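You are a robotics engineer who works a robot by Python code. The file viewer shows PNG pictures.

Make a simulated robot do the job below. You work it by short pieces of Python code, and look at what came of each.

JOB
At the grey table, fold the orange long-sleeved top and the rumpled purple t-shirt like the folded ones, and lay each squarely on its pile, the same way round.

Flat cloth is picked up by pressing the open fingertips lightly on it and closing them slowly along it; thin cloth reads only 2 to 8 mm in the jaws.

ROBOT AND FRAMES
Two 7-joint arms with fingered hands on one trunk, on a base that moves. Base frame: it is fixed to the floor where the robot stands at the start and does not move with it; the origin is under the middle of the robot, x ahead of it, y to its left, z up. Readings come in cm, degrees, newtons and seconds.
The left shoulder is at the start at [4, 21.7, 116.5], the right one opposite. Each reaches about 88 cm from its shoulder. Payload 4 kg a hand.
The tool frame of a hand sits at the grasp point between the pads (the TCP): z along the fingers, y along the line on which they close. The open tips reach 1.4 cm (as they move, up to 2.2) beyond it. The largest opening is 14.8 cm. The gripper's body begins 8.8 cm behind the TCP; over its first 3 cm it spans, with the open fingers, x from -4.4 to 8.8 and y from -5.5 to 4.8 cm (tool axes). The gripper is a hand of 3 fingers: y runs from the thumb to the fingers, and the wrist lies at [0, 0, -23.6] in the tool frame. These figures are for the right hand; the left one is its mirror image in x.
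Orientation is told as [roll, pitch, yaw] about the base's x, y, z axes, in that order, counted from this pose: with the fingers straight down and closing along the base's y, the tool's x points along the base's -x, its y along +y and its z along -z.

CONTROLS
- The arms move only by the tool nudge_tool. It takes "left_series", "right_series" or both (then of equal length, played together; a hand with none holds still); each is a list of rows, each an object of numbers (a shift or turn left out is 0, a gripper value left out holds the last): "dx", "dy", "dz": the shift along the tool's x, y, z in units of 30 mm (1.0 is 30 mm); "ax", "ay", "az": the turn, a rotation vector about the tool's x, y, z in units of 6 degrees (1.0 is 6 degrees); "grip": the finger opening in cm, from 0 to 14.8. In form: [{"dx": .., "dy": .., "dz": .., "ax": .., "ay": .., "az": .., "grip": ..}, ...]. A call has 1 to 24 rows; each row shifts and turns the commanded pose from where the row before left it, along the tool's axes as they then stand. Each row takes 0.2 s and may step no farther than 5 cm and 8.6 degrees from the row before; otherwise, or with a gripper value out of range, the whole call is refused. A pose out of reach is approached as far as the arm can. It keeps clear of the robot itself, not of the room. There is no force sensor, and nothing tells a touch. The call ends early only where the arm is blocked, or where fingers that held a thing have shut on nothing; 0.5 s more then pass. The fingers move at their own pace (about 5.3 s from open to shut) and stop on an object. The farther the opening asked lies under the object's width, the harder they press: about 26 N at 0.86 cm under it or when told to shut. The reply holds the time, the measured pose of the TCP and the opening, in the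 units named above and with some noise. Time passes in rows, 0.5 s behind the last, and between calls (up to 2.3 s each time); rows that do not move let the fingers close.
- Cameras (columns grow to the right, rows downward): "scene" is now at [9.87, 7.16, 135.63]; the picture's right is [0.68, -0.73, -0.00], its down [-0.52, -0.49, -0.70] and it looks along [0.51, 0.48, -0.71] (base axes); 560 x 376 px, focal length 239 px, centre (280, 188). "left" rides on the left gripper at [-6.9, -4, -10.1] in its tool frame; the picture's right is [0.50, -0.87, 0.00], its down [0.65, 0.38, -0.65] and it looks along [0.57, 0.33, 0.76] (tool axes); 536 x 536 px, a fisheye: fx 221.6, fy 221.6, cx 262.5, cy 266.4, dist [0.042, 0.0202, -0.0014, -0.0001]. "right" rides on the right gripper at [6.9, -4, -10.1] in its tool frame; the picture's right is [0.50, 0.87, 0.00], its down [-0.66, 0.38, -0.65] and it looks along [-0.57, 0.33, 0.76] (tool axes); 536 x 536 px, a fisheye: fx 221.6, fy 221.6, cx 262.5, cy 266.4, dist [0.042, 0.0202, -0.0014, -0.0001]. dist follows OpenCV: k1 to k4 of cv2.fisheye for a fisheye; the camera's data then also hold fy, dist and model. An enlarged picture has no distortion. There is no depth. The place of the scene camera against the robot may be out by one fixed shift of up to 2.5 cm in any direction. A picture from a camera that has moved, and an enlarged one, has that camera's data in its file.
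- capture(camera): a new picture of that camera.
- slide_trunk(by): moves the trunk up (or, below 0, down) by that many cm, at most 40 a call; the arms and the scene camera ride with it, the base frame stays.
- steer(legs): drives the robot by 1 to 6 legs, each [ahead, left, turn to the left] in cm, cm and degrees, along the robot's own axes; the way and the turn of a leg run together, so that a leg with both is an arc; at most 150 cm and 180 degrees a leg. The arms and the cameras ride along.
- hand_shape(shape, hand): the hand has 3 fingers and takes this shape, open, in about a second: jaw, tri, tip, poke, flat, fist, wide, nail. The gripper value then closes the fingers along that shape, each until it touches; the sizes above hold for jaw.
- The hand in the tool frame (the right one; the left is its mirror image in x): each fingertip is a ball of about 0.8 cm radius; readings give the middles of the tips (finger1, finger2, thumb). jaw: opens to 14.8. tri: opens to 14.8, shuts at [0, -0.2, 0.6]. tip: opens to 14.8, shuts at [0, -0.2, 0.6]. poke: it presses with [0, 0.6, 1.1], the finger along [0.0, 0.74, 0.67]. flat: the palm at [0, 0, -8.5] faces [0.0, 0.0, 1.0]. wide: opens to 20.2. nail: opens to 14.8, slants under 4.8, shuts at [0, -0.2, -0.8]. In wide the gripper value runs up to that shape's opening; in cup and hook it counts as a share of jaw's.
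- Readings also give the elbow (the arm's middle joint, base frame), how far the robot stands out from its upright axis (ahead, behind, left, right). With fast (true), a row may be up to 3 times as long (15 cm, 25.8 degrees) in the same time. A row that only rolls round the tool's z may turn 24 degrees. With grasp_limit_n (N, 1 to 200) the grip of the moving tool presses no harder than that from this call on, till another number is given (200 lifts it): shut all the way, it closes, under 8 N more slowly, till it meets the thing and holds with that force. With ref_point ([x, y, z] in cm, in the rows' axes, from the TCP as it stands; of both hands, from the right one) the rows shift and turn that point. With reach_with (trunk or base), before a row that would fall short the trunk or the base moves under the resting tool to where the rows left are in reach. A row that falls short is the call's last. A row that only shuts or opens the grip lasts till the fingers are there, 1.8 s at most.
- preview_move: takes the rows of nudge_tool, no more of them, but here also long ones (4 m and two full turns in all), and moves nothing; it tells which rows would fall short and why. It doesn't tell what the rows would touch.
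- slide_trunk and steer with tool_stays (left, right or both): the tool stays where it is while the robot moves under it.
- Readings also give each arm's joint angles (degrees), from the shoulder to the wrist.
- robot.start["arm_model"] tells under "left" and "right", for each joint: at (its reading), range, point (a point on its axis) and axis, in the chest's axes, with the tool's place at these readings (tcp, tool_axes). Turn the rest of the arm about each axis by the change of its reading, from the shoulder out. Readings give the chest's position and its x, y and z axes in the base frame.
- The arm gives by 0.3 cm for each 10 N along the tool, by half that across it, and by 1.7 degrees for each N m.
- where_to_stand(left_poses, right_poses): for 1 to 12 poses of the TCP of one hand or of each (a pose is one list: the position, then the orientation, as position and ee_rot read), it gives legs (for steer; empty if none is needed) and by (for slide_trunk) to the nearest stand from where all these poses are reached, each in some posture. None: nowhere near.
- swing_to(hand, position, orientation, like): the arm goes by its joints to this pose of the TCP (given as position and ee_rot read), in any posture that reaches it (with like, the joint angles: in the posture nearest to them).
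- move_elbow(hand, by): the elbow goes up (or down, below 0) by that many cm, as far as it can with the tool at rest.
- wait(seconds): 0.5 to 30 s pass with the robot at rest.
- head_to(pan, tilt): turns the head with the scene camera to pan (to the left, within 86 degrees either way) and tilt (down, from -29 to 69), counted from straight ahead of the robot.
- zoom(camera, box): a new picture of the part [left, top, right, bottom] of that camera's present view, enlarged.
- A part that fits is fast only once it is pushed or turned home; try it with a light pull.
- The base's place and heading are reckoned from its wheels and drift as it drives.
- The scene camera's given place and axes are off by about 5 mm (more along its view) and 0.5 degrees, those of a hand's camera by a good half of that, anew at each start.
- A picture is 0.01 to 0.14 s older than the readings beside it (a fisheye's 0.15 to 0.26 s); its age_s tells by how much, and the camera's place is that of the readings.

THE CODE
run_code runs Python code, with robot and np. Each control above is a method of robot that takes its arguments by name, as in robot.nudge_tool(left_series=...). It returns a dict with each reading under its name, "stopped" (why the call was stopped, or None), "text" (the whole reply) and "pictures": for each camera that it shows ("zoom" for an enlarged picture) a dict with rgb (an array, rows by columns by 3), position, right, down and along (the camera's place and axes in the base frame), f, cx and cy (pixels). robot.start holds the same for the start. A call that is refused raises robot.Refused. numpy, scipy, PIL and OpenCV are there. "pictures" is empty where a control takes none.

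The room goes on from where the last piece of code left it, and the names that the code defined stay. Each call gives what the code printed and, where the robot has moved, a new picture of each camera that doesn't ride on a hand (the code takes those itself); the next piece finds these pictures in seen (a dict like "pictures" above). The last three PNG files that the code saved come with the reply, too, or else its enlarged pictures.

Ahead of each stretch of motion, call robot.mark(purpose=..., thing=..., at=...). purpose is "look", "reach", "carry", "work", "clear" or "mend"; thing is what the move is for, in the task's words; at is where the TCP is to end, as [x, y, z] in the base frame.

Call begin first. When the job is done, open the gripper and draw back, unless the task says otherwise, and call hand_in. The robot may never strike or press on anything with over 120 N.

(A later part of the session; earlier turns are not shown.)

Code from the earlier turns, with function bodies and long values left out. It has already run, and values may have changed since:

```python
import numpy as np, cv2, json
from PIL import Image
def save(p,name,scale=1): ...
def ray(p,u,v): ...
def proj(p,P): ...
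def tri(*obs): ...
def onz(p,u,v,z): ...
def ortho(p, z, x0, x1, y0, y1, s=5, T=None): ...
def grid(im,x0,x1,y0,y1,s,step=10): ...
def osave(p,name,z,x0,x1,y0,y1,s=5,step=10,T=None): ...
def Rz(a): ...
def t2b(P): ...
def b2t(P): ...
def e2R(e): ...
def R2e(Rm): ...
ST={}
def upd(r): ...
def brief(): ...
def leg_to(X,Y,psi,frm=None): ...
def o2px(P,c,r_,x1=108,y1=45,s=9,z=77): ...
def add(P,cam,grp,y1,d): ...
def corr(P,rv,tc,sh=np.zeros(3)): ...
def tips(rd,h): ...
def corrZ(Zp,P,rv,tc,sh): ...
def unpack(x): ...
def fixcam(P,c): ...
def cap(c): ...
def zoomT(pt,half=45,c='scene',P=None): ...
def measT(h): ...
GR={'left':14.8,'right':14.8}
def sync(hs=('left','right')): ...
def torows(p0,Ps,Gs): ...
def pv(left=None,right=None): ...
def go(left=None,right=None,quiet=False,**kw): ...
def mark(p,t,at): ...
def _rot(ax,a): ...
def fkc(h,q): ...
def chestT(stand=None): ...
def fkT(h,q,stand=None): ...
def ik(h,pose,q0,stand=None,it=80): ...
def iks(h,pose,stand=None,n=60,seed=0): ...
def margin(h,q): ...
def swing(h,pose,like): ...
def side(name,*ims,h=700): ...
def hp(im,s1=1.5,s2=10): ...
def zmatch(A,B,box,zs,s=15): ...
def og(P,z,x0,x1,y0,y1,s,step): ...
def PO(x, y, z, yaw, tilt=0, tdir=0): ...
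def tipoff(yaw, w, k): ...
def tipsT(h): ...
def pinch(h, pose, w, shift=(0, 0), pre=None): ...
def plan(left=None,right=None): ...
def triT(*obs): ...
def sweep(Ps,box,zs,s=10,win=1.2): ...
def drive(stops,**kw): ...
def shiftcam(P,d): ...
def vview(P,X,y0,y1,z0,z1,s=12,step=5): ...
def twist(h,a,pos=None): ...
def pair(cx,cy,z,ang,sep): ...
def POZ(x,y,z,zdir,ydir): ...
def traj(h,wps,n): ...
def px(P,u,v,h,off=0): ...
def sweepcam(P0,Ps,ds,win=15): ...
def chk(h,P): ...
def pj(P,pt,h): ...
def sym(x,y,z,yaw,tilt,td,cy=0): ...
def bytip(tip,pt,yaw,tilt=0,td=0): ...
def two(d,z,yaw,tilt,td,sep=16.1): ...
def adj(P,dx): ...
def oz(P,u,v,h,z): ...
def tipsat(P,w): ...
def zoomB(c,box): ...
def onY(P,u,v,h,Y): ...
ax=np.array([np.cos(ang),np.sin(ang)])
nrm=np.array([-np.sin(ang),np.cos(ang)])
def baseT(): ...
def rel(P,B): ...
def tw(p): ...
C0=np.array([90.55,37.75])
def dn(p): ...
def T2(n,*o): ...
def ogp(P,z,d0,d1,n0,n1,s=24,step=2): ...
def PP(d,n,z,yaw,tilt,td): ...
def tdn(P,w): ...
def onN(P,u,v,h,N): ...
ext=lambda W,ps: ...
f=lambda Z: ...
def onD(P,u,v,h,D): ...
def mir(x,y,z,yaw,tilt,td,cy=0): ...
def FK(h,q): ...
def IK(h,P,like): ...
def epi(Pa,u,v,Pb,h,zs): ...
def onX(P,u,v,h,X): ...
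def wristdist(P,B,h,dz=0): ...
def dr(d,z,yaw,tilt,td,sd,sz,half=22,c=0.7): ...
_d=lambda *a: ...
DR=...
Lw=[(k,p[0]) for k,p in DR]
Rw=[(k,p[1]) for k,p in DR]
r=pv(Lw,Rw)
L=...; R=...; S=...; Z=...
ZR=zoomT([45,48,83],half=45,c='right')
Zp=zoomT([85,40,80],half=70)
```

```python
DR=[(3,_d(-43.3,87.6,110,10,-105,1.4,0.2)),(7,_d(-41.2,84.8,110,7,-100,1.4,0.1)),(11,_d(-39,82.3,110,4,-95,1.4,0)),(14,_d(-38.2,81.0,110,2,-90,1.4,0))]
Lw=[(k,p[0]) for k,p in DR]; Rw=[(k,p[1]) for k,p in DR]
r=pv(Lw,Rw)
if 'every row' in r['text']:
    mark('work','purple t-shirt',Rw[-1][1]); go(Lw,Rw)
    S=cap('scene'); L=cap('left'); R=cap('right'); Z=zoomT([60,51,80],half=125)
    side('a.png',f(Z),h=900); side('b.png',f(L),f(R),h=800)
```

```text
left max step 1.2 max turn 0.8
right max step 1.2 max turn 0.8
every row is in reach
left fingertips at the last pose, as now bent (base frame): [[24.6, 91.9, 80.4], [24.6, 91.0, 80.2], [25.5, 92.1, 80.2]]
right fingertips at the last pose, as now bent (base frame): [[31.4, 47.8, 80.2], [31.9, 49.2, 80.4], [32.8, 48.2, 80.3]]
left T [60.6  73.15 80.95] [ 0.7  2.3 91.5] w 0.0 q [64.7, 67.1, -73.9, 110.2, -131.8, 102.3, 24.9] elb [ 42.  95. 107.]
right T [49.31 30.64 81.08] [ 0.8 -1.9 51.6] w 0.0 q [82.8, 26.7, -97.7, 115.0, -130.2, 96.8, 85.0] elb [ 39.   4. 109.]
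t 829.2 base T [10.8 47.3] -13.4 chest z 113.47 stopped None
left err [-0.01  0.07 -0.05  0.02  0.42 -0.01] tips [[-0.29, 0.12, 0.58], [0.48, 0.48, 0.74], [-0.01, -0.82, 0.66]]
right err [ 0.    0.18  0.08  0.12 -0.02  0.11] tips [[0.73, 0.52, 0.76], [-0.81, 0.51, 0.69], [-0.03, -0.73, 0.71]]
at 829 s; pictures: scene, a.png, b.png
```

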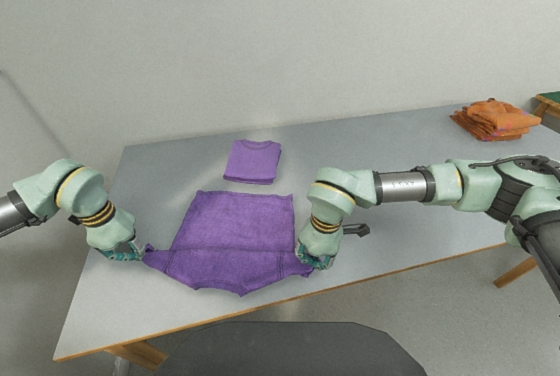

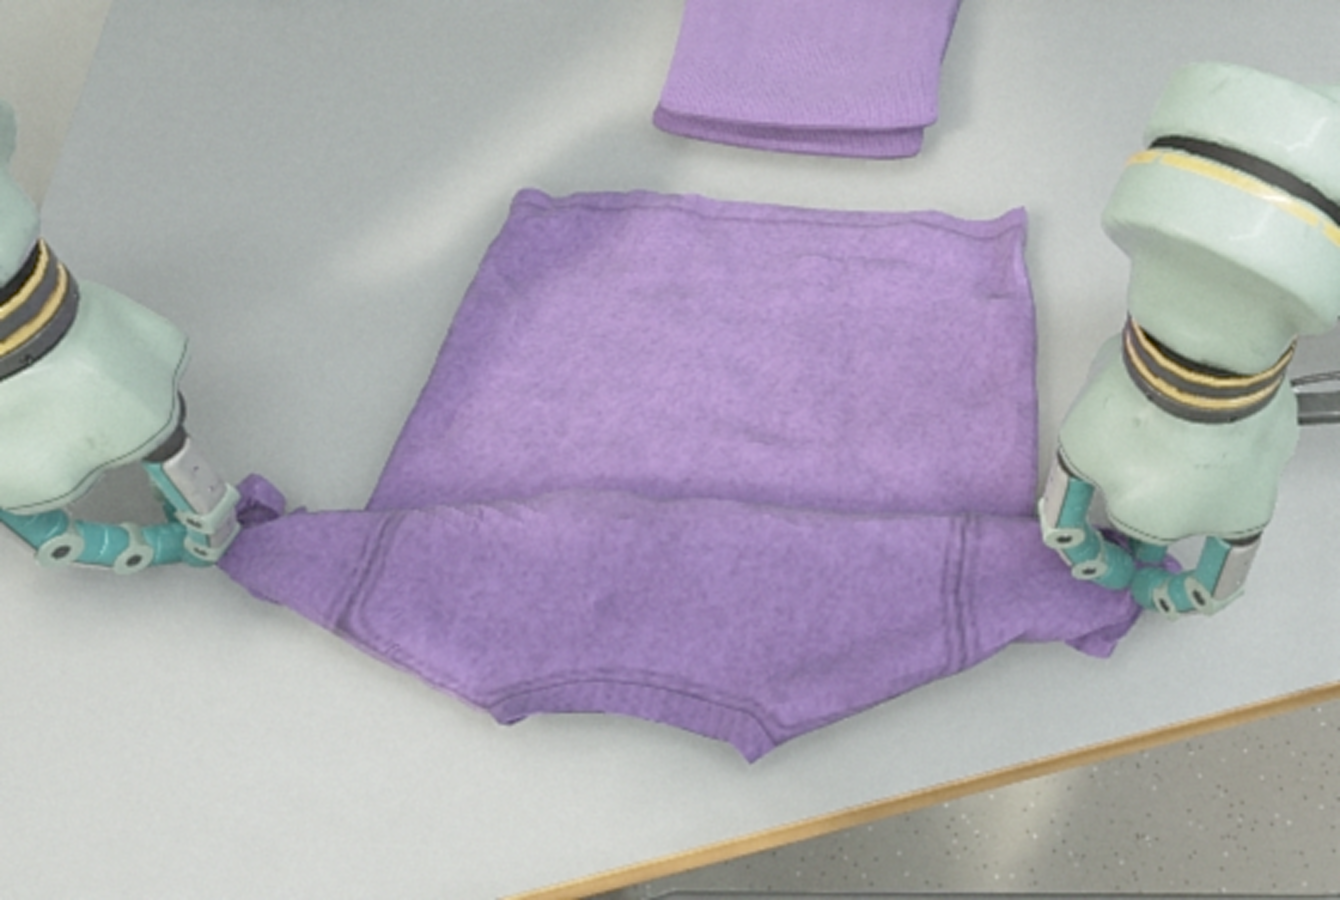

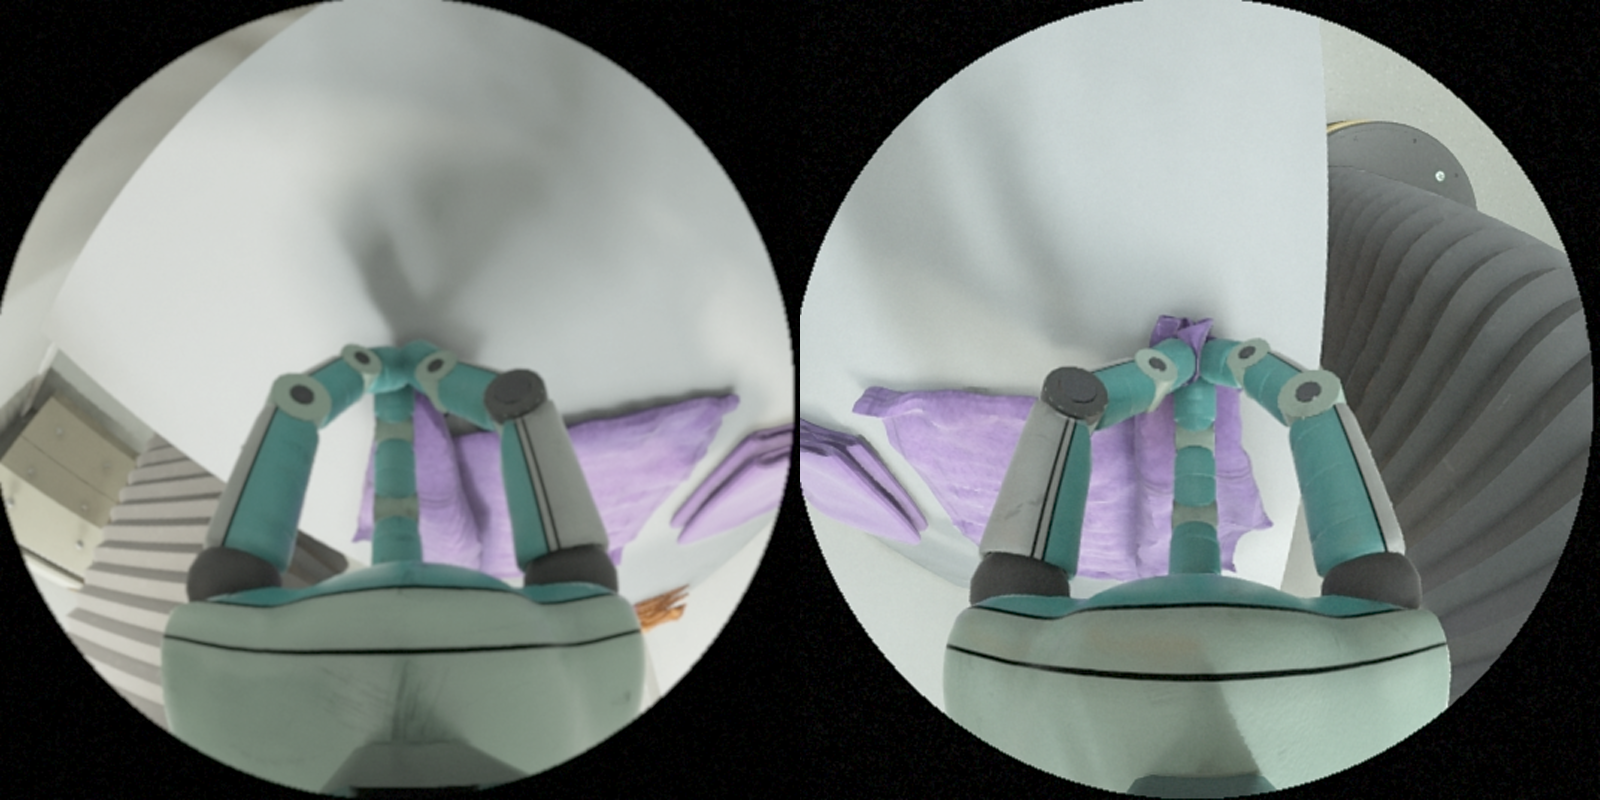

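```python
a=_d(-38.2,80.7,110,2,-90,1.4,0); b=_d(-38.2,85.5,110,2,-90,1.4,0)
c=(PP(-24,18.5,88.5,100,6,-20),PP(-24,-14.5,88.5,80,6,20))
Lw=[(1,a[0],3.6),(8,a[0],3.6),(12,b[0],3.6),(20,c[0],3.2)]; Rw=[(1,a[1],3.6),(8,a[1],3.6),(12,b[1],3.6),(20,c[1],3.2)]
r=pv(Lw,Rw)
if 'every row' in r['text']:
    mark('reach','purple t-shirt hem corners',Rw[-1][1]); go(Lw,Rw,quiet=True)
    drive([(16.8,46.2,-13)])
    S=cap('scene'); L=cap('left'); R=cap('right'); Z=zoomT([68,47,80],half=135)
    side('a.png',f(Z),h=900); side('b.png',f(L),f(R),h=800)
```

```text
left max step 3.1 max turn 2.1
right max step 2.6 max turn 2.1
every row is in reach
left fingertips at the last pose, as now bent (base frame): [[40.8, 88.1, 88.0], [40.6, 87.2, 87.7], [41.7, 88.1, 87.9]]
right fingertips at the last pose, as now bent (base frame): [[43.7, 54.5, 87.7], [43.9, 56.0, 87.9], [45.1, 55.1, 87.9]]
left T [79.44 62.31 88.56] [-5.2  3.1 81.8] w 3.08 q [80.6, 45.9, -76.4, 85.3, -134.0, 109.7, 7.7] elb [ 57.  84. 110.]
right T [69.14 31.   88.65] [-5.2 -3.1 61.9] w 3.19 q [92.9, 15.8, -96.6, 87.4, -121.7, 96.9, 57.9] elb [ 49.   9. 115.]
t 835.8 base T [16.7 45.7] -12.8 chest z 113.47 stopped None
at 836 s; pictures: scene, a.png, b.png
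```

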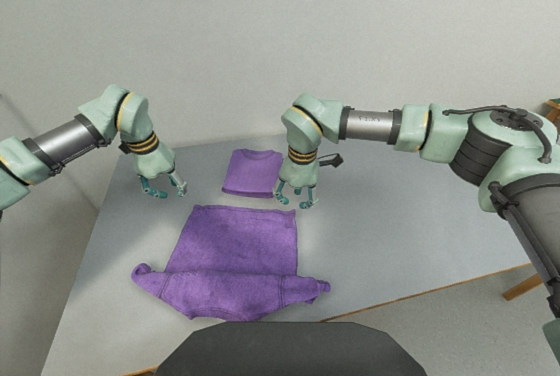

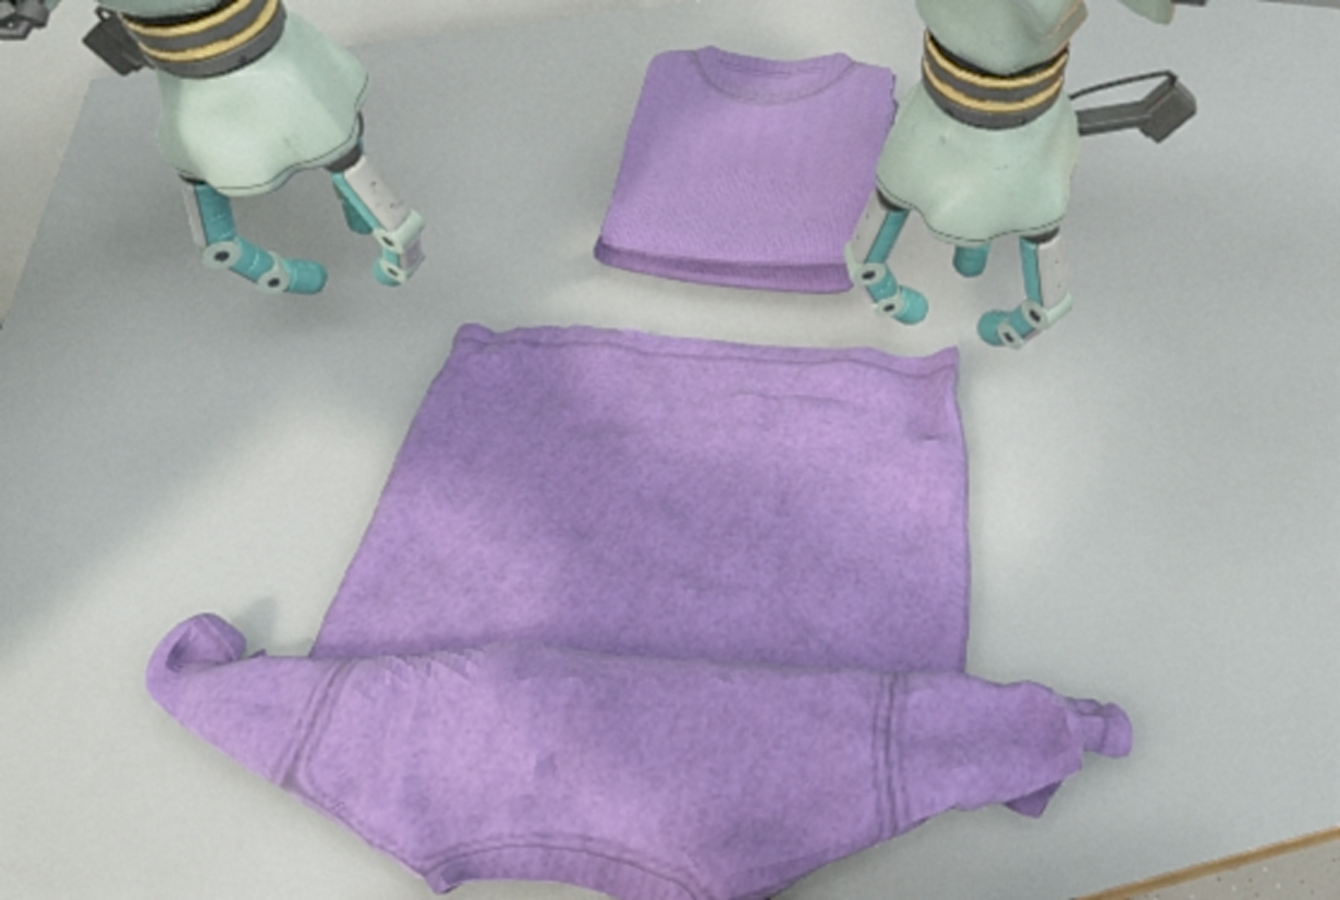

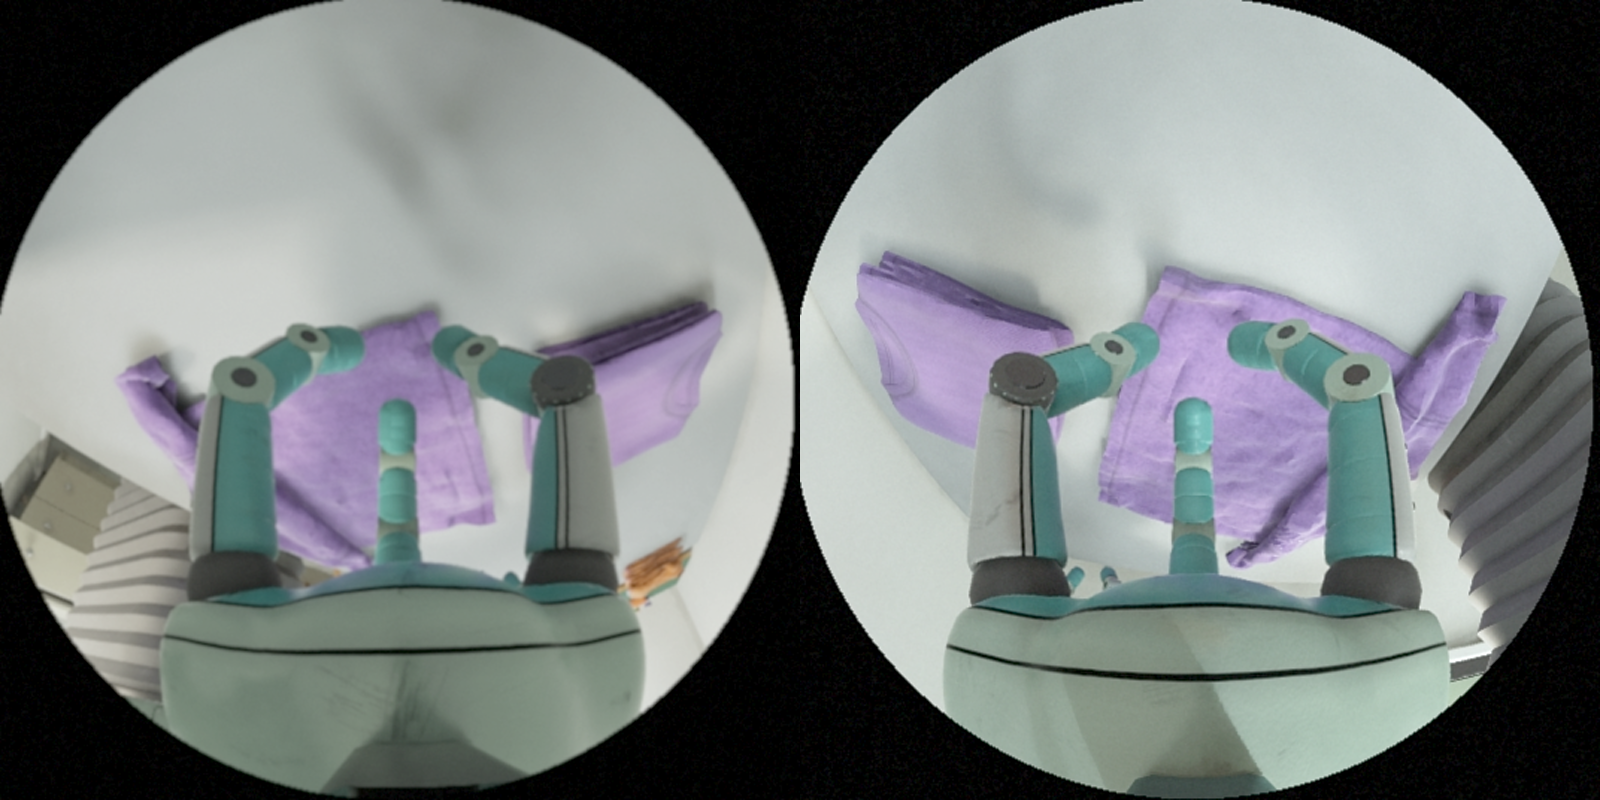

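```python
T2('hemL',px(Z,463,324,900),px(L,436,310,800))
T2('hemR',px(Z,958,347,900),px(R,1166-800,266,800),px(L,494,523,800))
T2('hemL2',px(Z,463,324,900),px(R,1099-800,499,800))
Zp=zoomT([88,39,81],half=62)
ZL=zoomT([90,39,81],half=85,c='left'); ZR=zoomT([90,39,81],half=95,c='right')
Image.fromarray(np.hstack([ogp(P,82,-14,14,-12,14,22) for P in (ZL,Zp,ZR)]).astype(np.uint8)).save('a.png')
Zh=zoomT([76,43,79],half=70)
Image.fromarray(np.vstack([ogp(P,78.7,-22,-10,-17,21,36,1) for P in (Zh,L,R)]).astype(np.uint8)).save('b.png')
```

```text
hemL [81.3 58.6 78.7] d,n,z [-15.4  16.8  78.7] [0.12, 0.12]
hemR [71.5 29.6 80.3] d,n,z [-15.5 -13.8  80.3] [0.25, 0.31, 0.2]
hemL2 [80.6 58.5 79.3] d,n,z [-16.   16.5  79.3] [0.03, 0.03]
at 836 s; pictures: a.png, b.png
```

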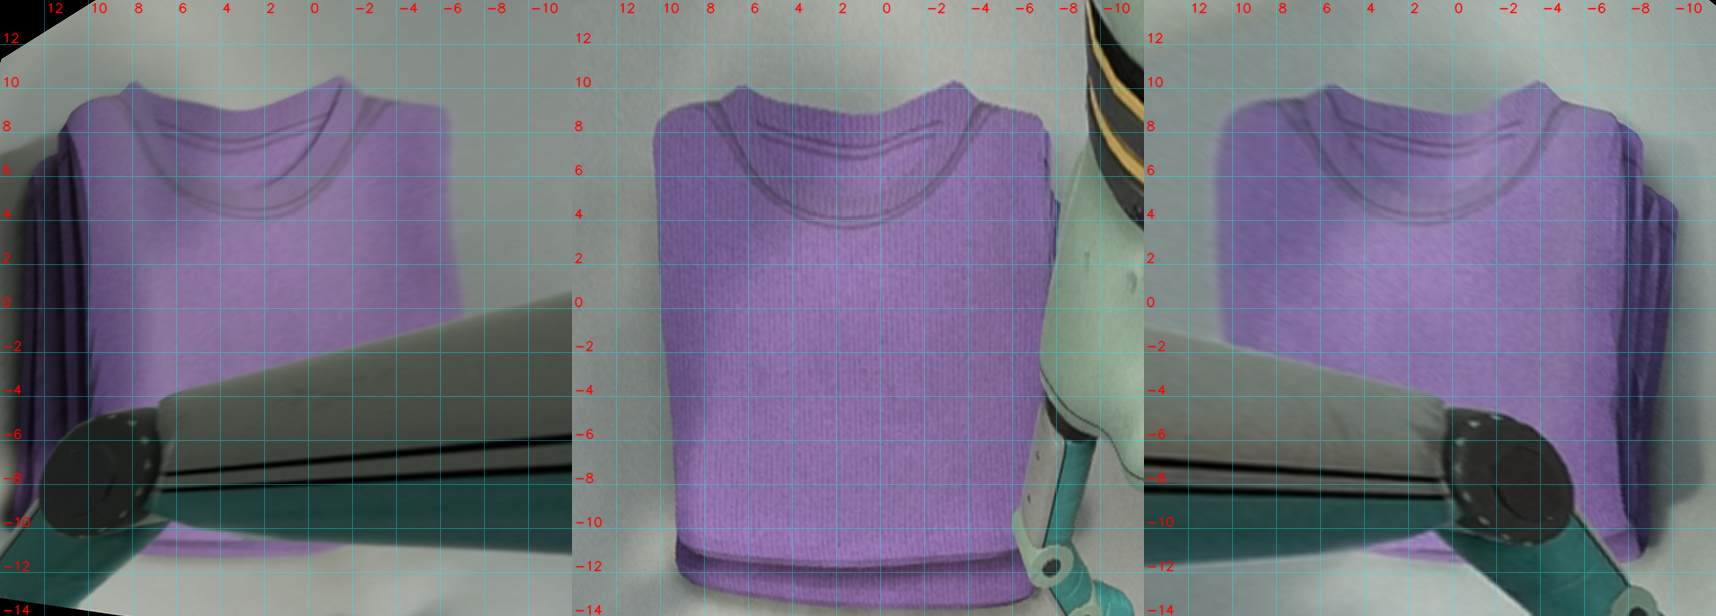

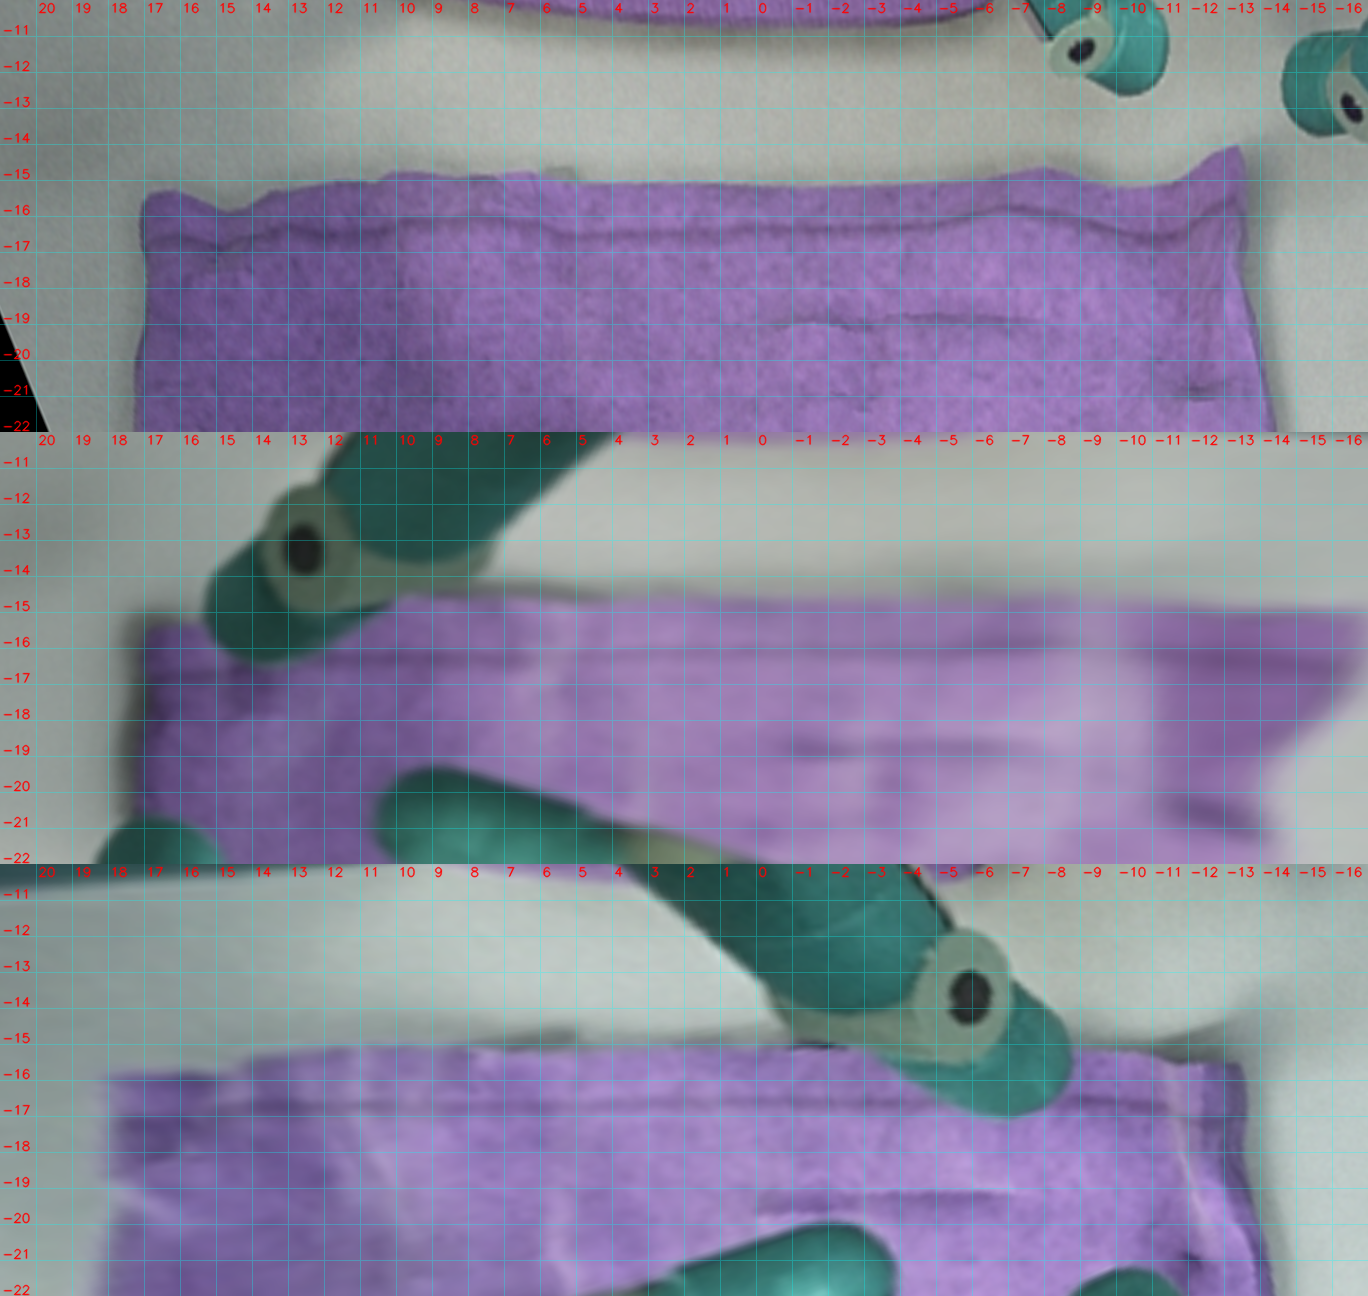

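```python
C0=C0+1.3*nrm; print(C0)
def pr(d,n,z,yaw,tilt,td,c=0.0): return PP(d,c+n,z,yaw,tilt,td),PP(d,c-n,z,180-yaw,tilt,-td)
PL=PP(-17.1,14.3,79.47,100,0,0); PR=PP(-16.9,-13.6,79.47,80,0,0)
up=lambda P,dz:[P[0],P[1],P[2]+dz,*P[3:]]
Lw=[(4,up(PL,3.2),3.0),(8,PL,3.0)]; Rw=[(4,up(PR,3.2),3.0),(8,PR,3.0)]
DG=[(13,pr(-16,13,85,100,8,-10,0.3)),(19,pr(-10,13.1,91,98,28,-12,0.2)),(25,pr(-2,13.1,92,92,48,-14)),(30,pr(4,13.1,87.5,86,55,-15)),(34,pr(5.8,13.1,84.4,84,55,-15)),(40,pr(5,7.8,88.2,76,55,-20)),(46,pr(2.7,4.7,85,68,55,-25))]
r=pv(Lw+[(k,p[0]) for k,p in DG],Rw+[(k,p[1]) for k,p in DG])
for i,h in enumerate(('left','right')):
    q=np.array(ST[h+'_joint angles'])
    for k,p in DG:
        q=IK(h,p[i],q); print(h,q.round(0),FK(h,q)[2][3].round(0))
    q=IK(h,pr(2.7,2.3,85,68,55,-25)[i],q); print(h,q.round(0),FK(h,q)[0].round(1),np.round(pr(2.7,2.3,85,68,55,-25)[i][:3],1))
```

```text
[90.96249605 38.98282075]
left max step 2.5 max turn 3.9
right max step 2.1 max turn 3.9
every row is in reach
left fingertips at the last pose, as now bent (base frame): [[69.3, 80.2, 83.5], [68.0, 76.2, 83.7], [70.6, 77.7, 86.5]]
right fingertips at the last pose, as now bent (base frame): [[70.6, 67.0, 83.5], [68.6, 70.6, 83.7], [71.5, 69.7, 86.6]]
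left [  76.   39.  -76.   83. -138.  105.   14.] [ 59.  79. 107.]
left [  74.   41.  -67.   87. -141.   91.   18.] [ 58.  81. 107.]
left [  67.   38.  -58.   80. -142.   65.   16.] [ 58.  80. 103.]
left [  63.   29.  -55.   60. -134.   46.    1.] [ 59.  75. 100.]
left [  63.   24.  -54.   48. -127.   41.  -10.] [ 59.  71. 100.]
left [  66.   25.  -57.   57. -131.   46.   -8.] [ 59.  72. 101.]
left [  62.   26.  -59.   62. -129.   44.  -12.] [58. 72. 99.]
left [  62.   24.  -59.   63. -134.   44.   -8.] [94.3 40.3 85. ] [94.3 40.3 85. ]
right [  89.   11.  -98.   79. -124.   93.   57.] [ 50.  12. 112.]
right [  93.   15.  -97.   87. -139.   86.   65.] [ 49.   9. 115.]
right [  88.   17.  -98.   84. -157.   72.   70.] [ 49.   8. 112.]
right [  81.   13.  -98.   67. -163.   55.   69.] [ 49.  10. 107.]
right [  77.   10.  -97.   57. -161.   48.   67.] [ 50.  13. 105.]
right [  82.    6.  -98.   56. -154.   47.   59.] [ 51.  15. 108.]
right [  79.    4. -100.   57. -156.   43.   58.] [ 51.  16. 106.]
right [  78.   -0.  -99.   51. -154.   42.   56.] [92.8 35.9 85. ] [92.8 35.9 85. ]
at 836 s; pictures: scene
```

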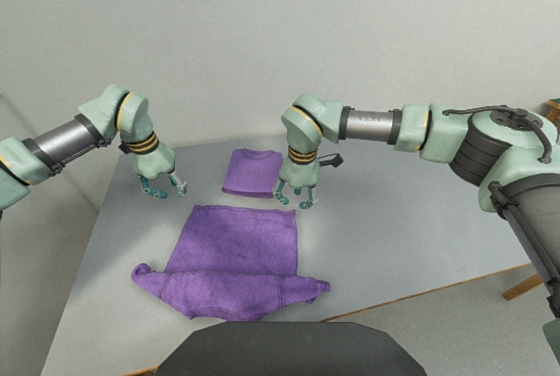

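```python
mark('reach','purple t-shirt hem corners',PR)
go(Lw,Rw,quiet=True)
sL=-0.35*ax-1.0*nrm; sR=-0.35*ax+1.0*nrm
go(pinch('left',PL,3.0,sL),pinch('right',PR,3.0,sR)); GR['left']=GR['right']=0
ZL=zoomT(measT('left')[:3],half=80,c='left'); ZR=zoomT(measT('right')[:3],half=80,c='right'); Z=zoomT([76,44,80],half=80)
side('a.png',f(ZL),f(ZR),h=700); side('b.png',f(Z),h=700)
```

```text
left T [78.79 57.16 79.79] [-0.3  0.  81.6] w 0.0 q [74.2, 35.6, -80.1, 76.5, -136.4, 105.7, 11.2] elb [ 59.  78. 106.]
right T [70.69 32.39 79.64] [ 0.  -0.1 61.2] w 0.0 q [84.2, 8.2, -99.7, 70.7, -120.1, 93.2, 51.1] elb [ 51.  13. 109.]
t 841.4 base T [16.7 45.7] -12.8 chest z 113.47 stopped None
left err [ 0.16  0.03  0.32 -0.3   0.    0.1 ] tips [[-0.76, 0.76, 0.7], [0.8, 0.72, 0.6], [0.07, -0.49, 0.7]]
right err [ 0.08 -0.11  0.17  0.   -0.1  -0.3 ] tips [[0.93, 0.66, 0.67], [-0.82, 0.41, 0.61], [-0.08, -0.66, 0.51]]
at 841 s; pictures: scene, a.png, b.png
```

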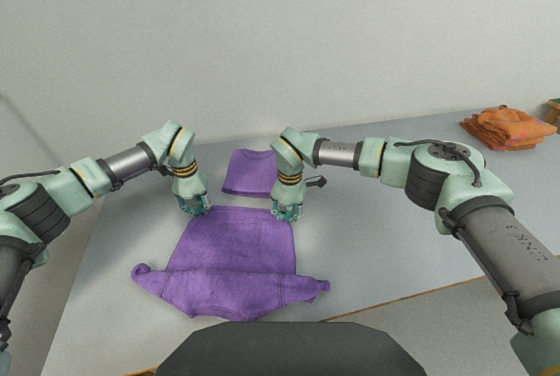

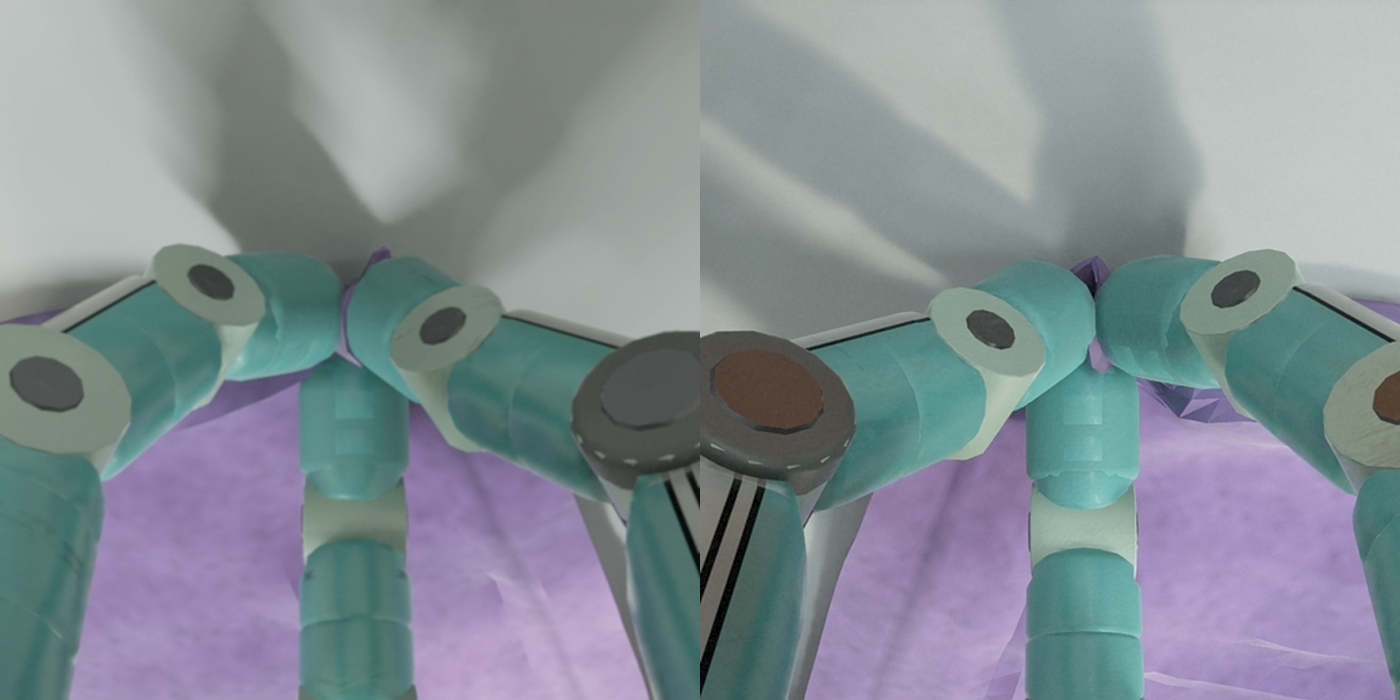

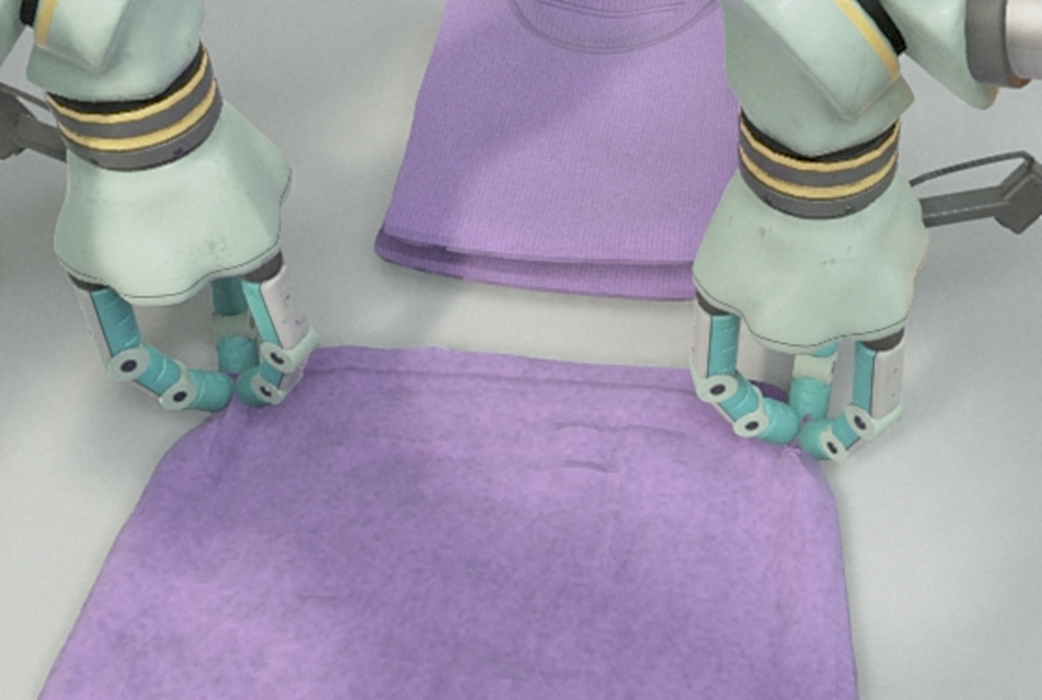

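```python
DG=[(5,pr(-16.3,13.2,85,100,8,-10,0.3)),(11,pr(-10,13.3,90.5,98,28,-14,0.2)),(18,pr(-1,13.3,91,92,48,-18))]
Lw=[(k,p[0]) for k,p in DG]; Rw=[(k,p[1]) for k,p in DG]
r=pv(Lw,Rw)
if 'every row' in r['text']:
    mark('carry','purple t-shirt',Rw[-1][1]); go(Lw,Rw)
    S=cap('scene'); L=cap('left'); R=cap('right'); Z=zoomT([74,45,82],half=125)
    side('a.png',f(Z),h=900); side('b.png',f(L),f(R),h=800)
```

```text
left max step 1.7 max turn 3.9
right max step 1.7 max turn 3.9
every row is in reach
left fingertips at the last pose, as now bent (base frame): [[64.2, 86.9, 89.8], [64.3, 85.4, 90.3], [65.1, 86.4, 90.8]]
right fingertips at the last pose, as now bent (base frame): [[67.2, 59.4, 89.9], [67.0, 60.9, 90.5], [67.9, 60.0, 91.1]]
left T [94.25 51.89 90.96] [-46.3  14.7  67.3] w 0.0 q [66.4, 37.4, -57.6, 75.8, -136.6, 62.7, 12.0] elb [ 58.  79. 103.]
right T [85.81 26.66 90.99] [-46.1 -14.7  75.6] w 0.0 q [86.5, 18.6, -96.3, 82.6, -155.1, 66.9, 70.4] elb [ 48.   7. 111.]
t 845.6 base T [16.6 45.6] -12.8 chest z 113.47 stopped None
left err [ 0.02 -0.03 -0.04 -0.08 -0.02  0.11] tips [[-0.76, 0.76, 0.7], [0.8, 0.68, 0.59], [0.07, -0.49, 0.7]]
right err [ 0.02 -0.02 -0.01  0.12  0.02 -0.21] tips [[0.93, 0.66, 0.67], [-0.82, 0.41, 0.61], [-0.08, -0.66, 0.51]]
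at 846 s; pictures: scene, a.png, b.png
```

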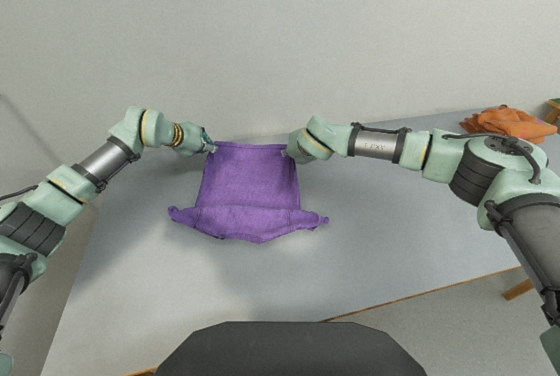

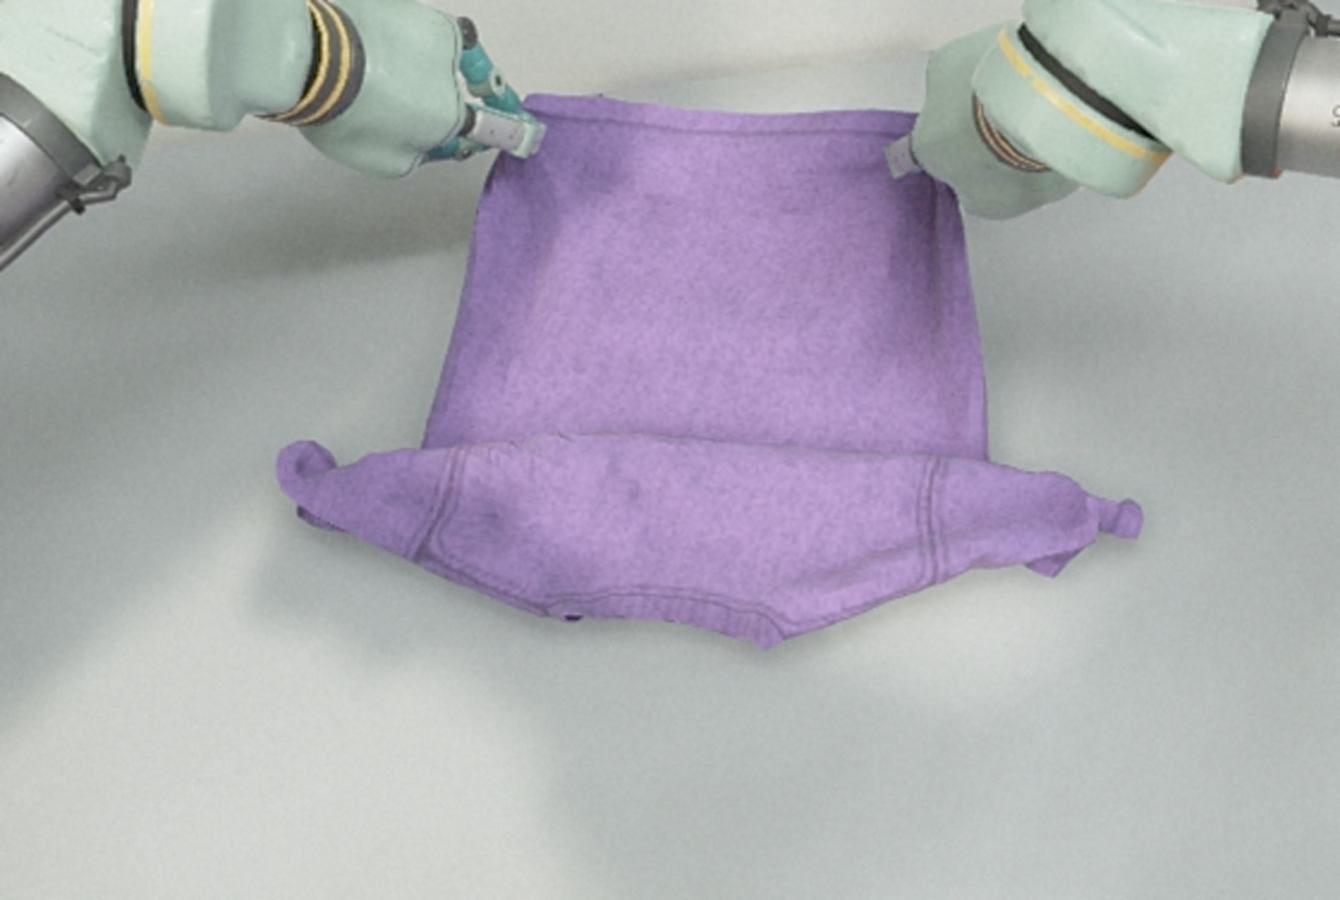

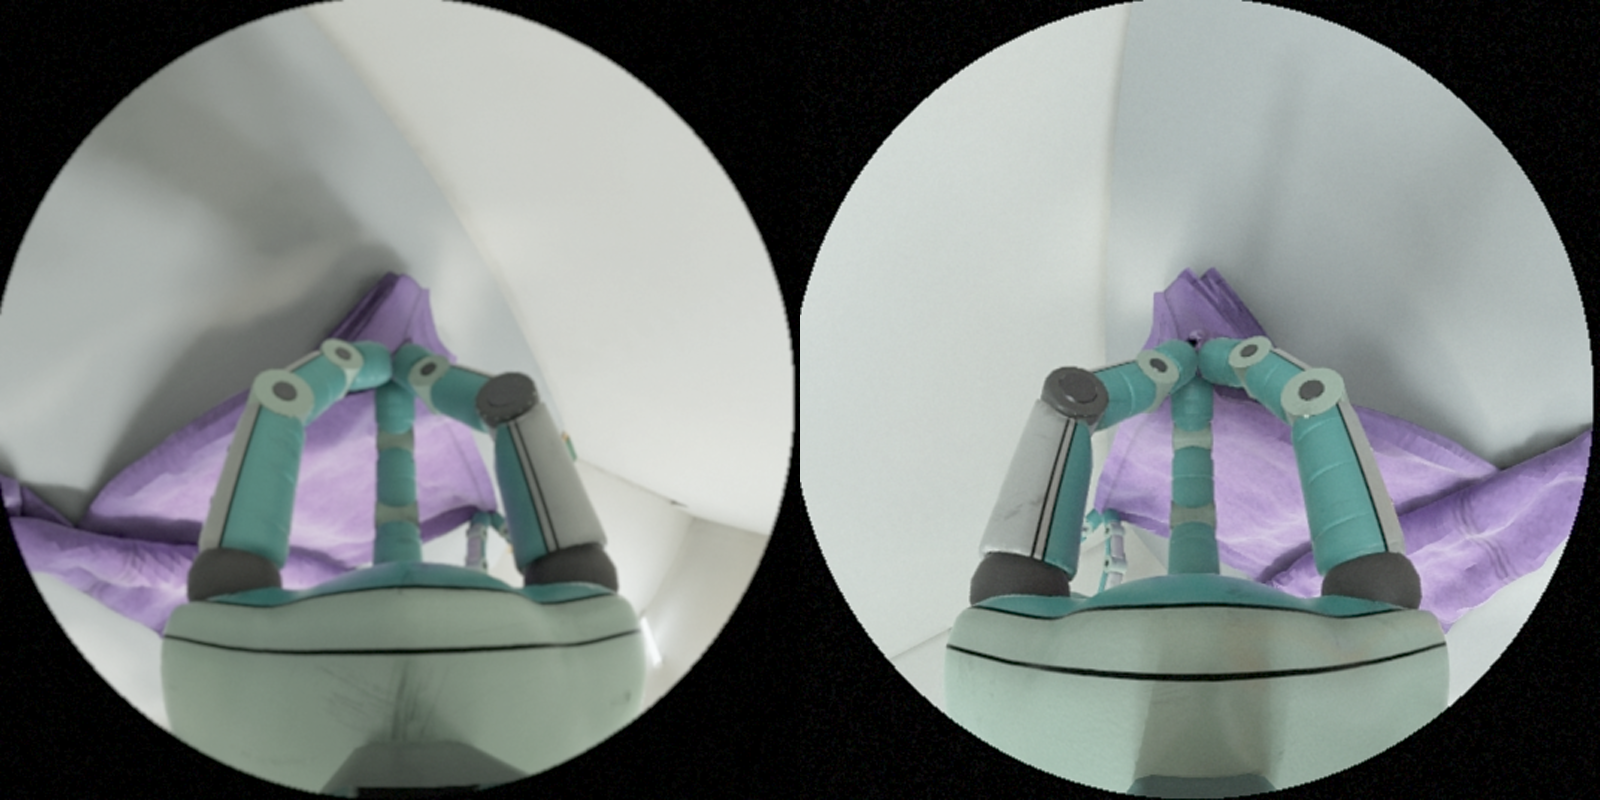

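```python
DG=[(5,pr(4.3,13.4,88,88,54,-18)),(10,pr(6.6,13.5,84.3,86,55,-18))]
Lw=[(k,p[0]) for k,p in DG]; Rw=[(k,p[1]) for k,p in DG]
r=pv(Lw,Rw)
if 'every row' in r['text']:
    mark('carry','purple t-shirt',Rw[-1][1]); go(Lw,Rw)
    S=cap('scene'); L=cap('left'); R=cap('right'); Z=zoomT([82,42,82],half=100)
    side('a.png',f(Z),h=900); side('b.png',f(L),f(R),h=800)
    Image.fromarray(np.hstack([ogp(Z,82.3,-30,14,-20,20,20),ogp(Z,79.5,-34,10,-26,26,20)]).astype(np.uint8)).save('c.png')
```

```text
left max step 1.6 max turn 2.0
right max step 1.6 max turn 2.0
every row is in reach
left fingertips at the last pose, as now bent (base frame): [[72.0, 88.0, 83.1], [71.8, 86.4, 83.5], [72.6, 87.3, 84.2]]
right fingertips at the last pose, as now bent (base frame): [[75.0, 60.0, 83.3], [74.6, 61.4, 83.8], [75.5, 60.7, 84.5]]
left T [101.52  49.75  84.26] [-54.2  11.4  61.8] w 0.0 q [64.3, 23.1, -52.4, 42.8, -119.9, 41.4, -16.5] elb [ 59.  71. 100.]
right T [92.95 24.15 84.33] [-54.3 -11.7  81.5] w 0.0 q [76.1, 11.7, -93.3, 57.4, -158.6, 44.3, 65.7] elb [ 49.  12. 105.]
t 849.5 base T [16.6 45.6] -12.8 chest z 113.47 stopped None
left err [ 0.02  0.06 -0.04 -0.02 -0.03  0.16] tips [[-0.76, 0.76, 0.7], [0.8, 0.68, 0.59], [0.07, -0.49, 0.7]]
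right err [ 0.02  0.06  0.03 -0.12 -0.27  0.14] tips [[0.93, 0.66, 0.67], [-0.82, 0.41, 0.61], [-0.08, -0.66, 0.51]]
at 850 s; pictures: scene, a.png, b.png, c.png
```

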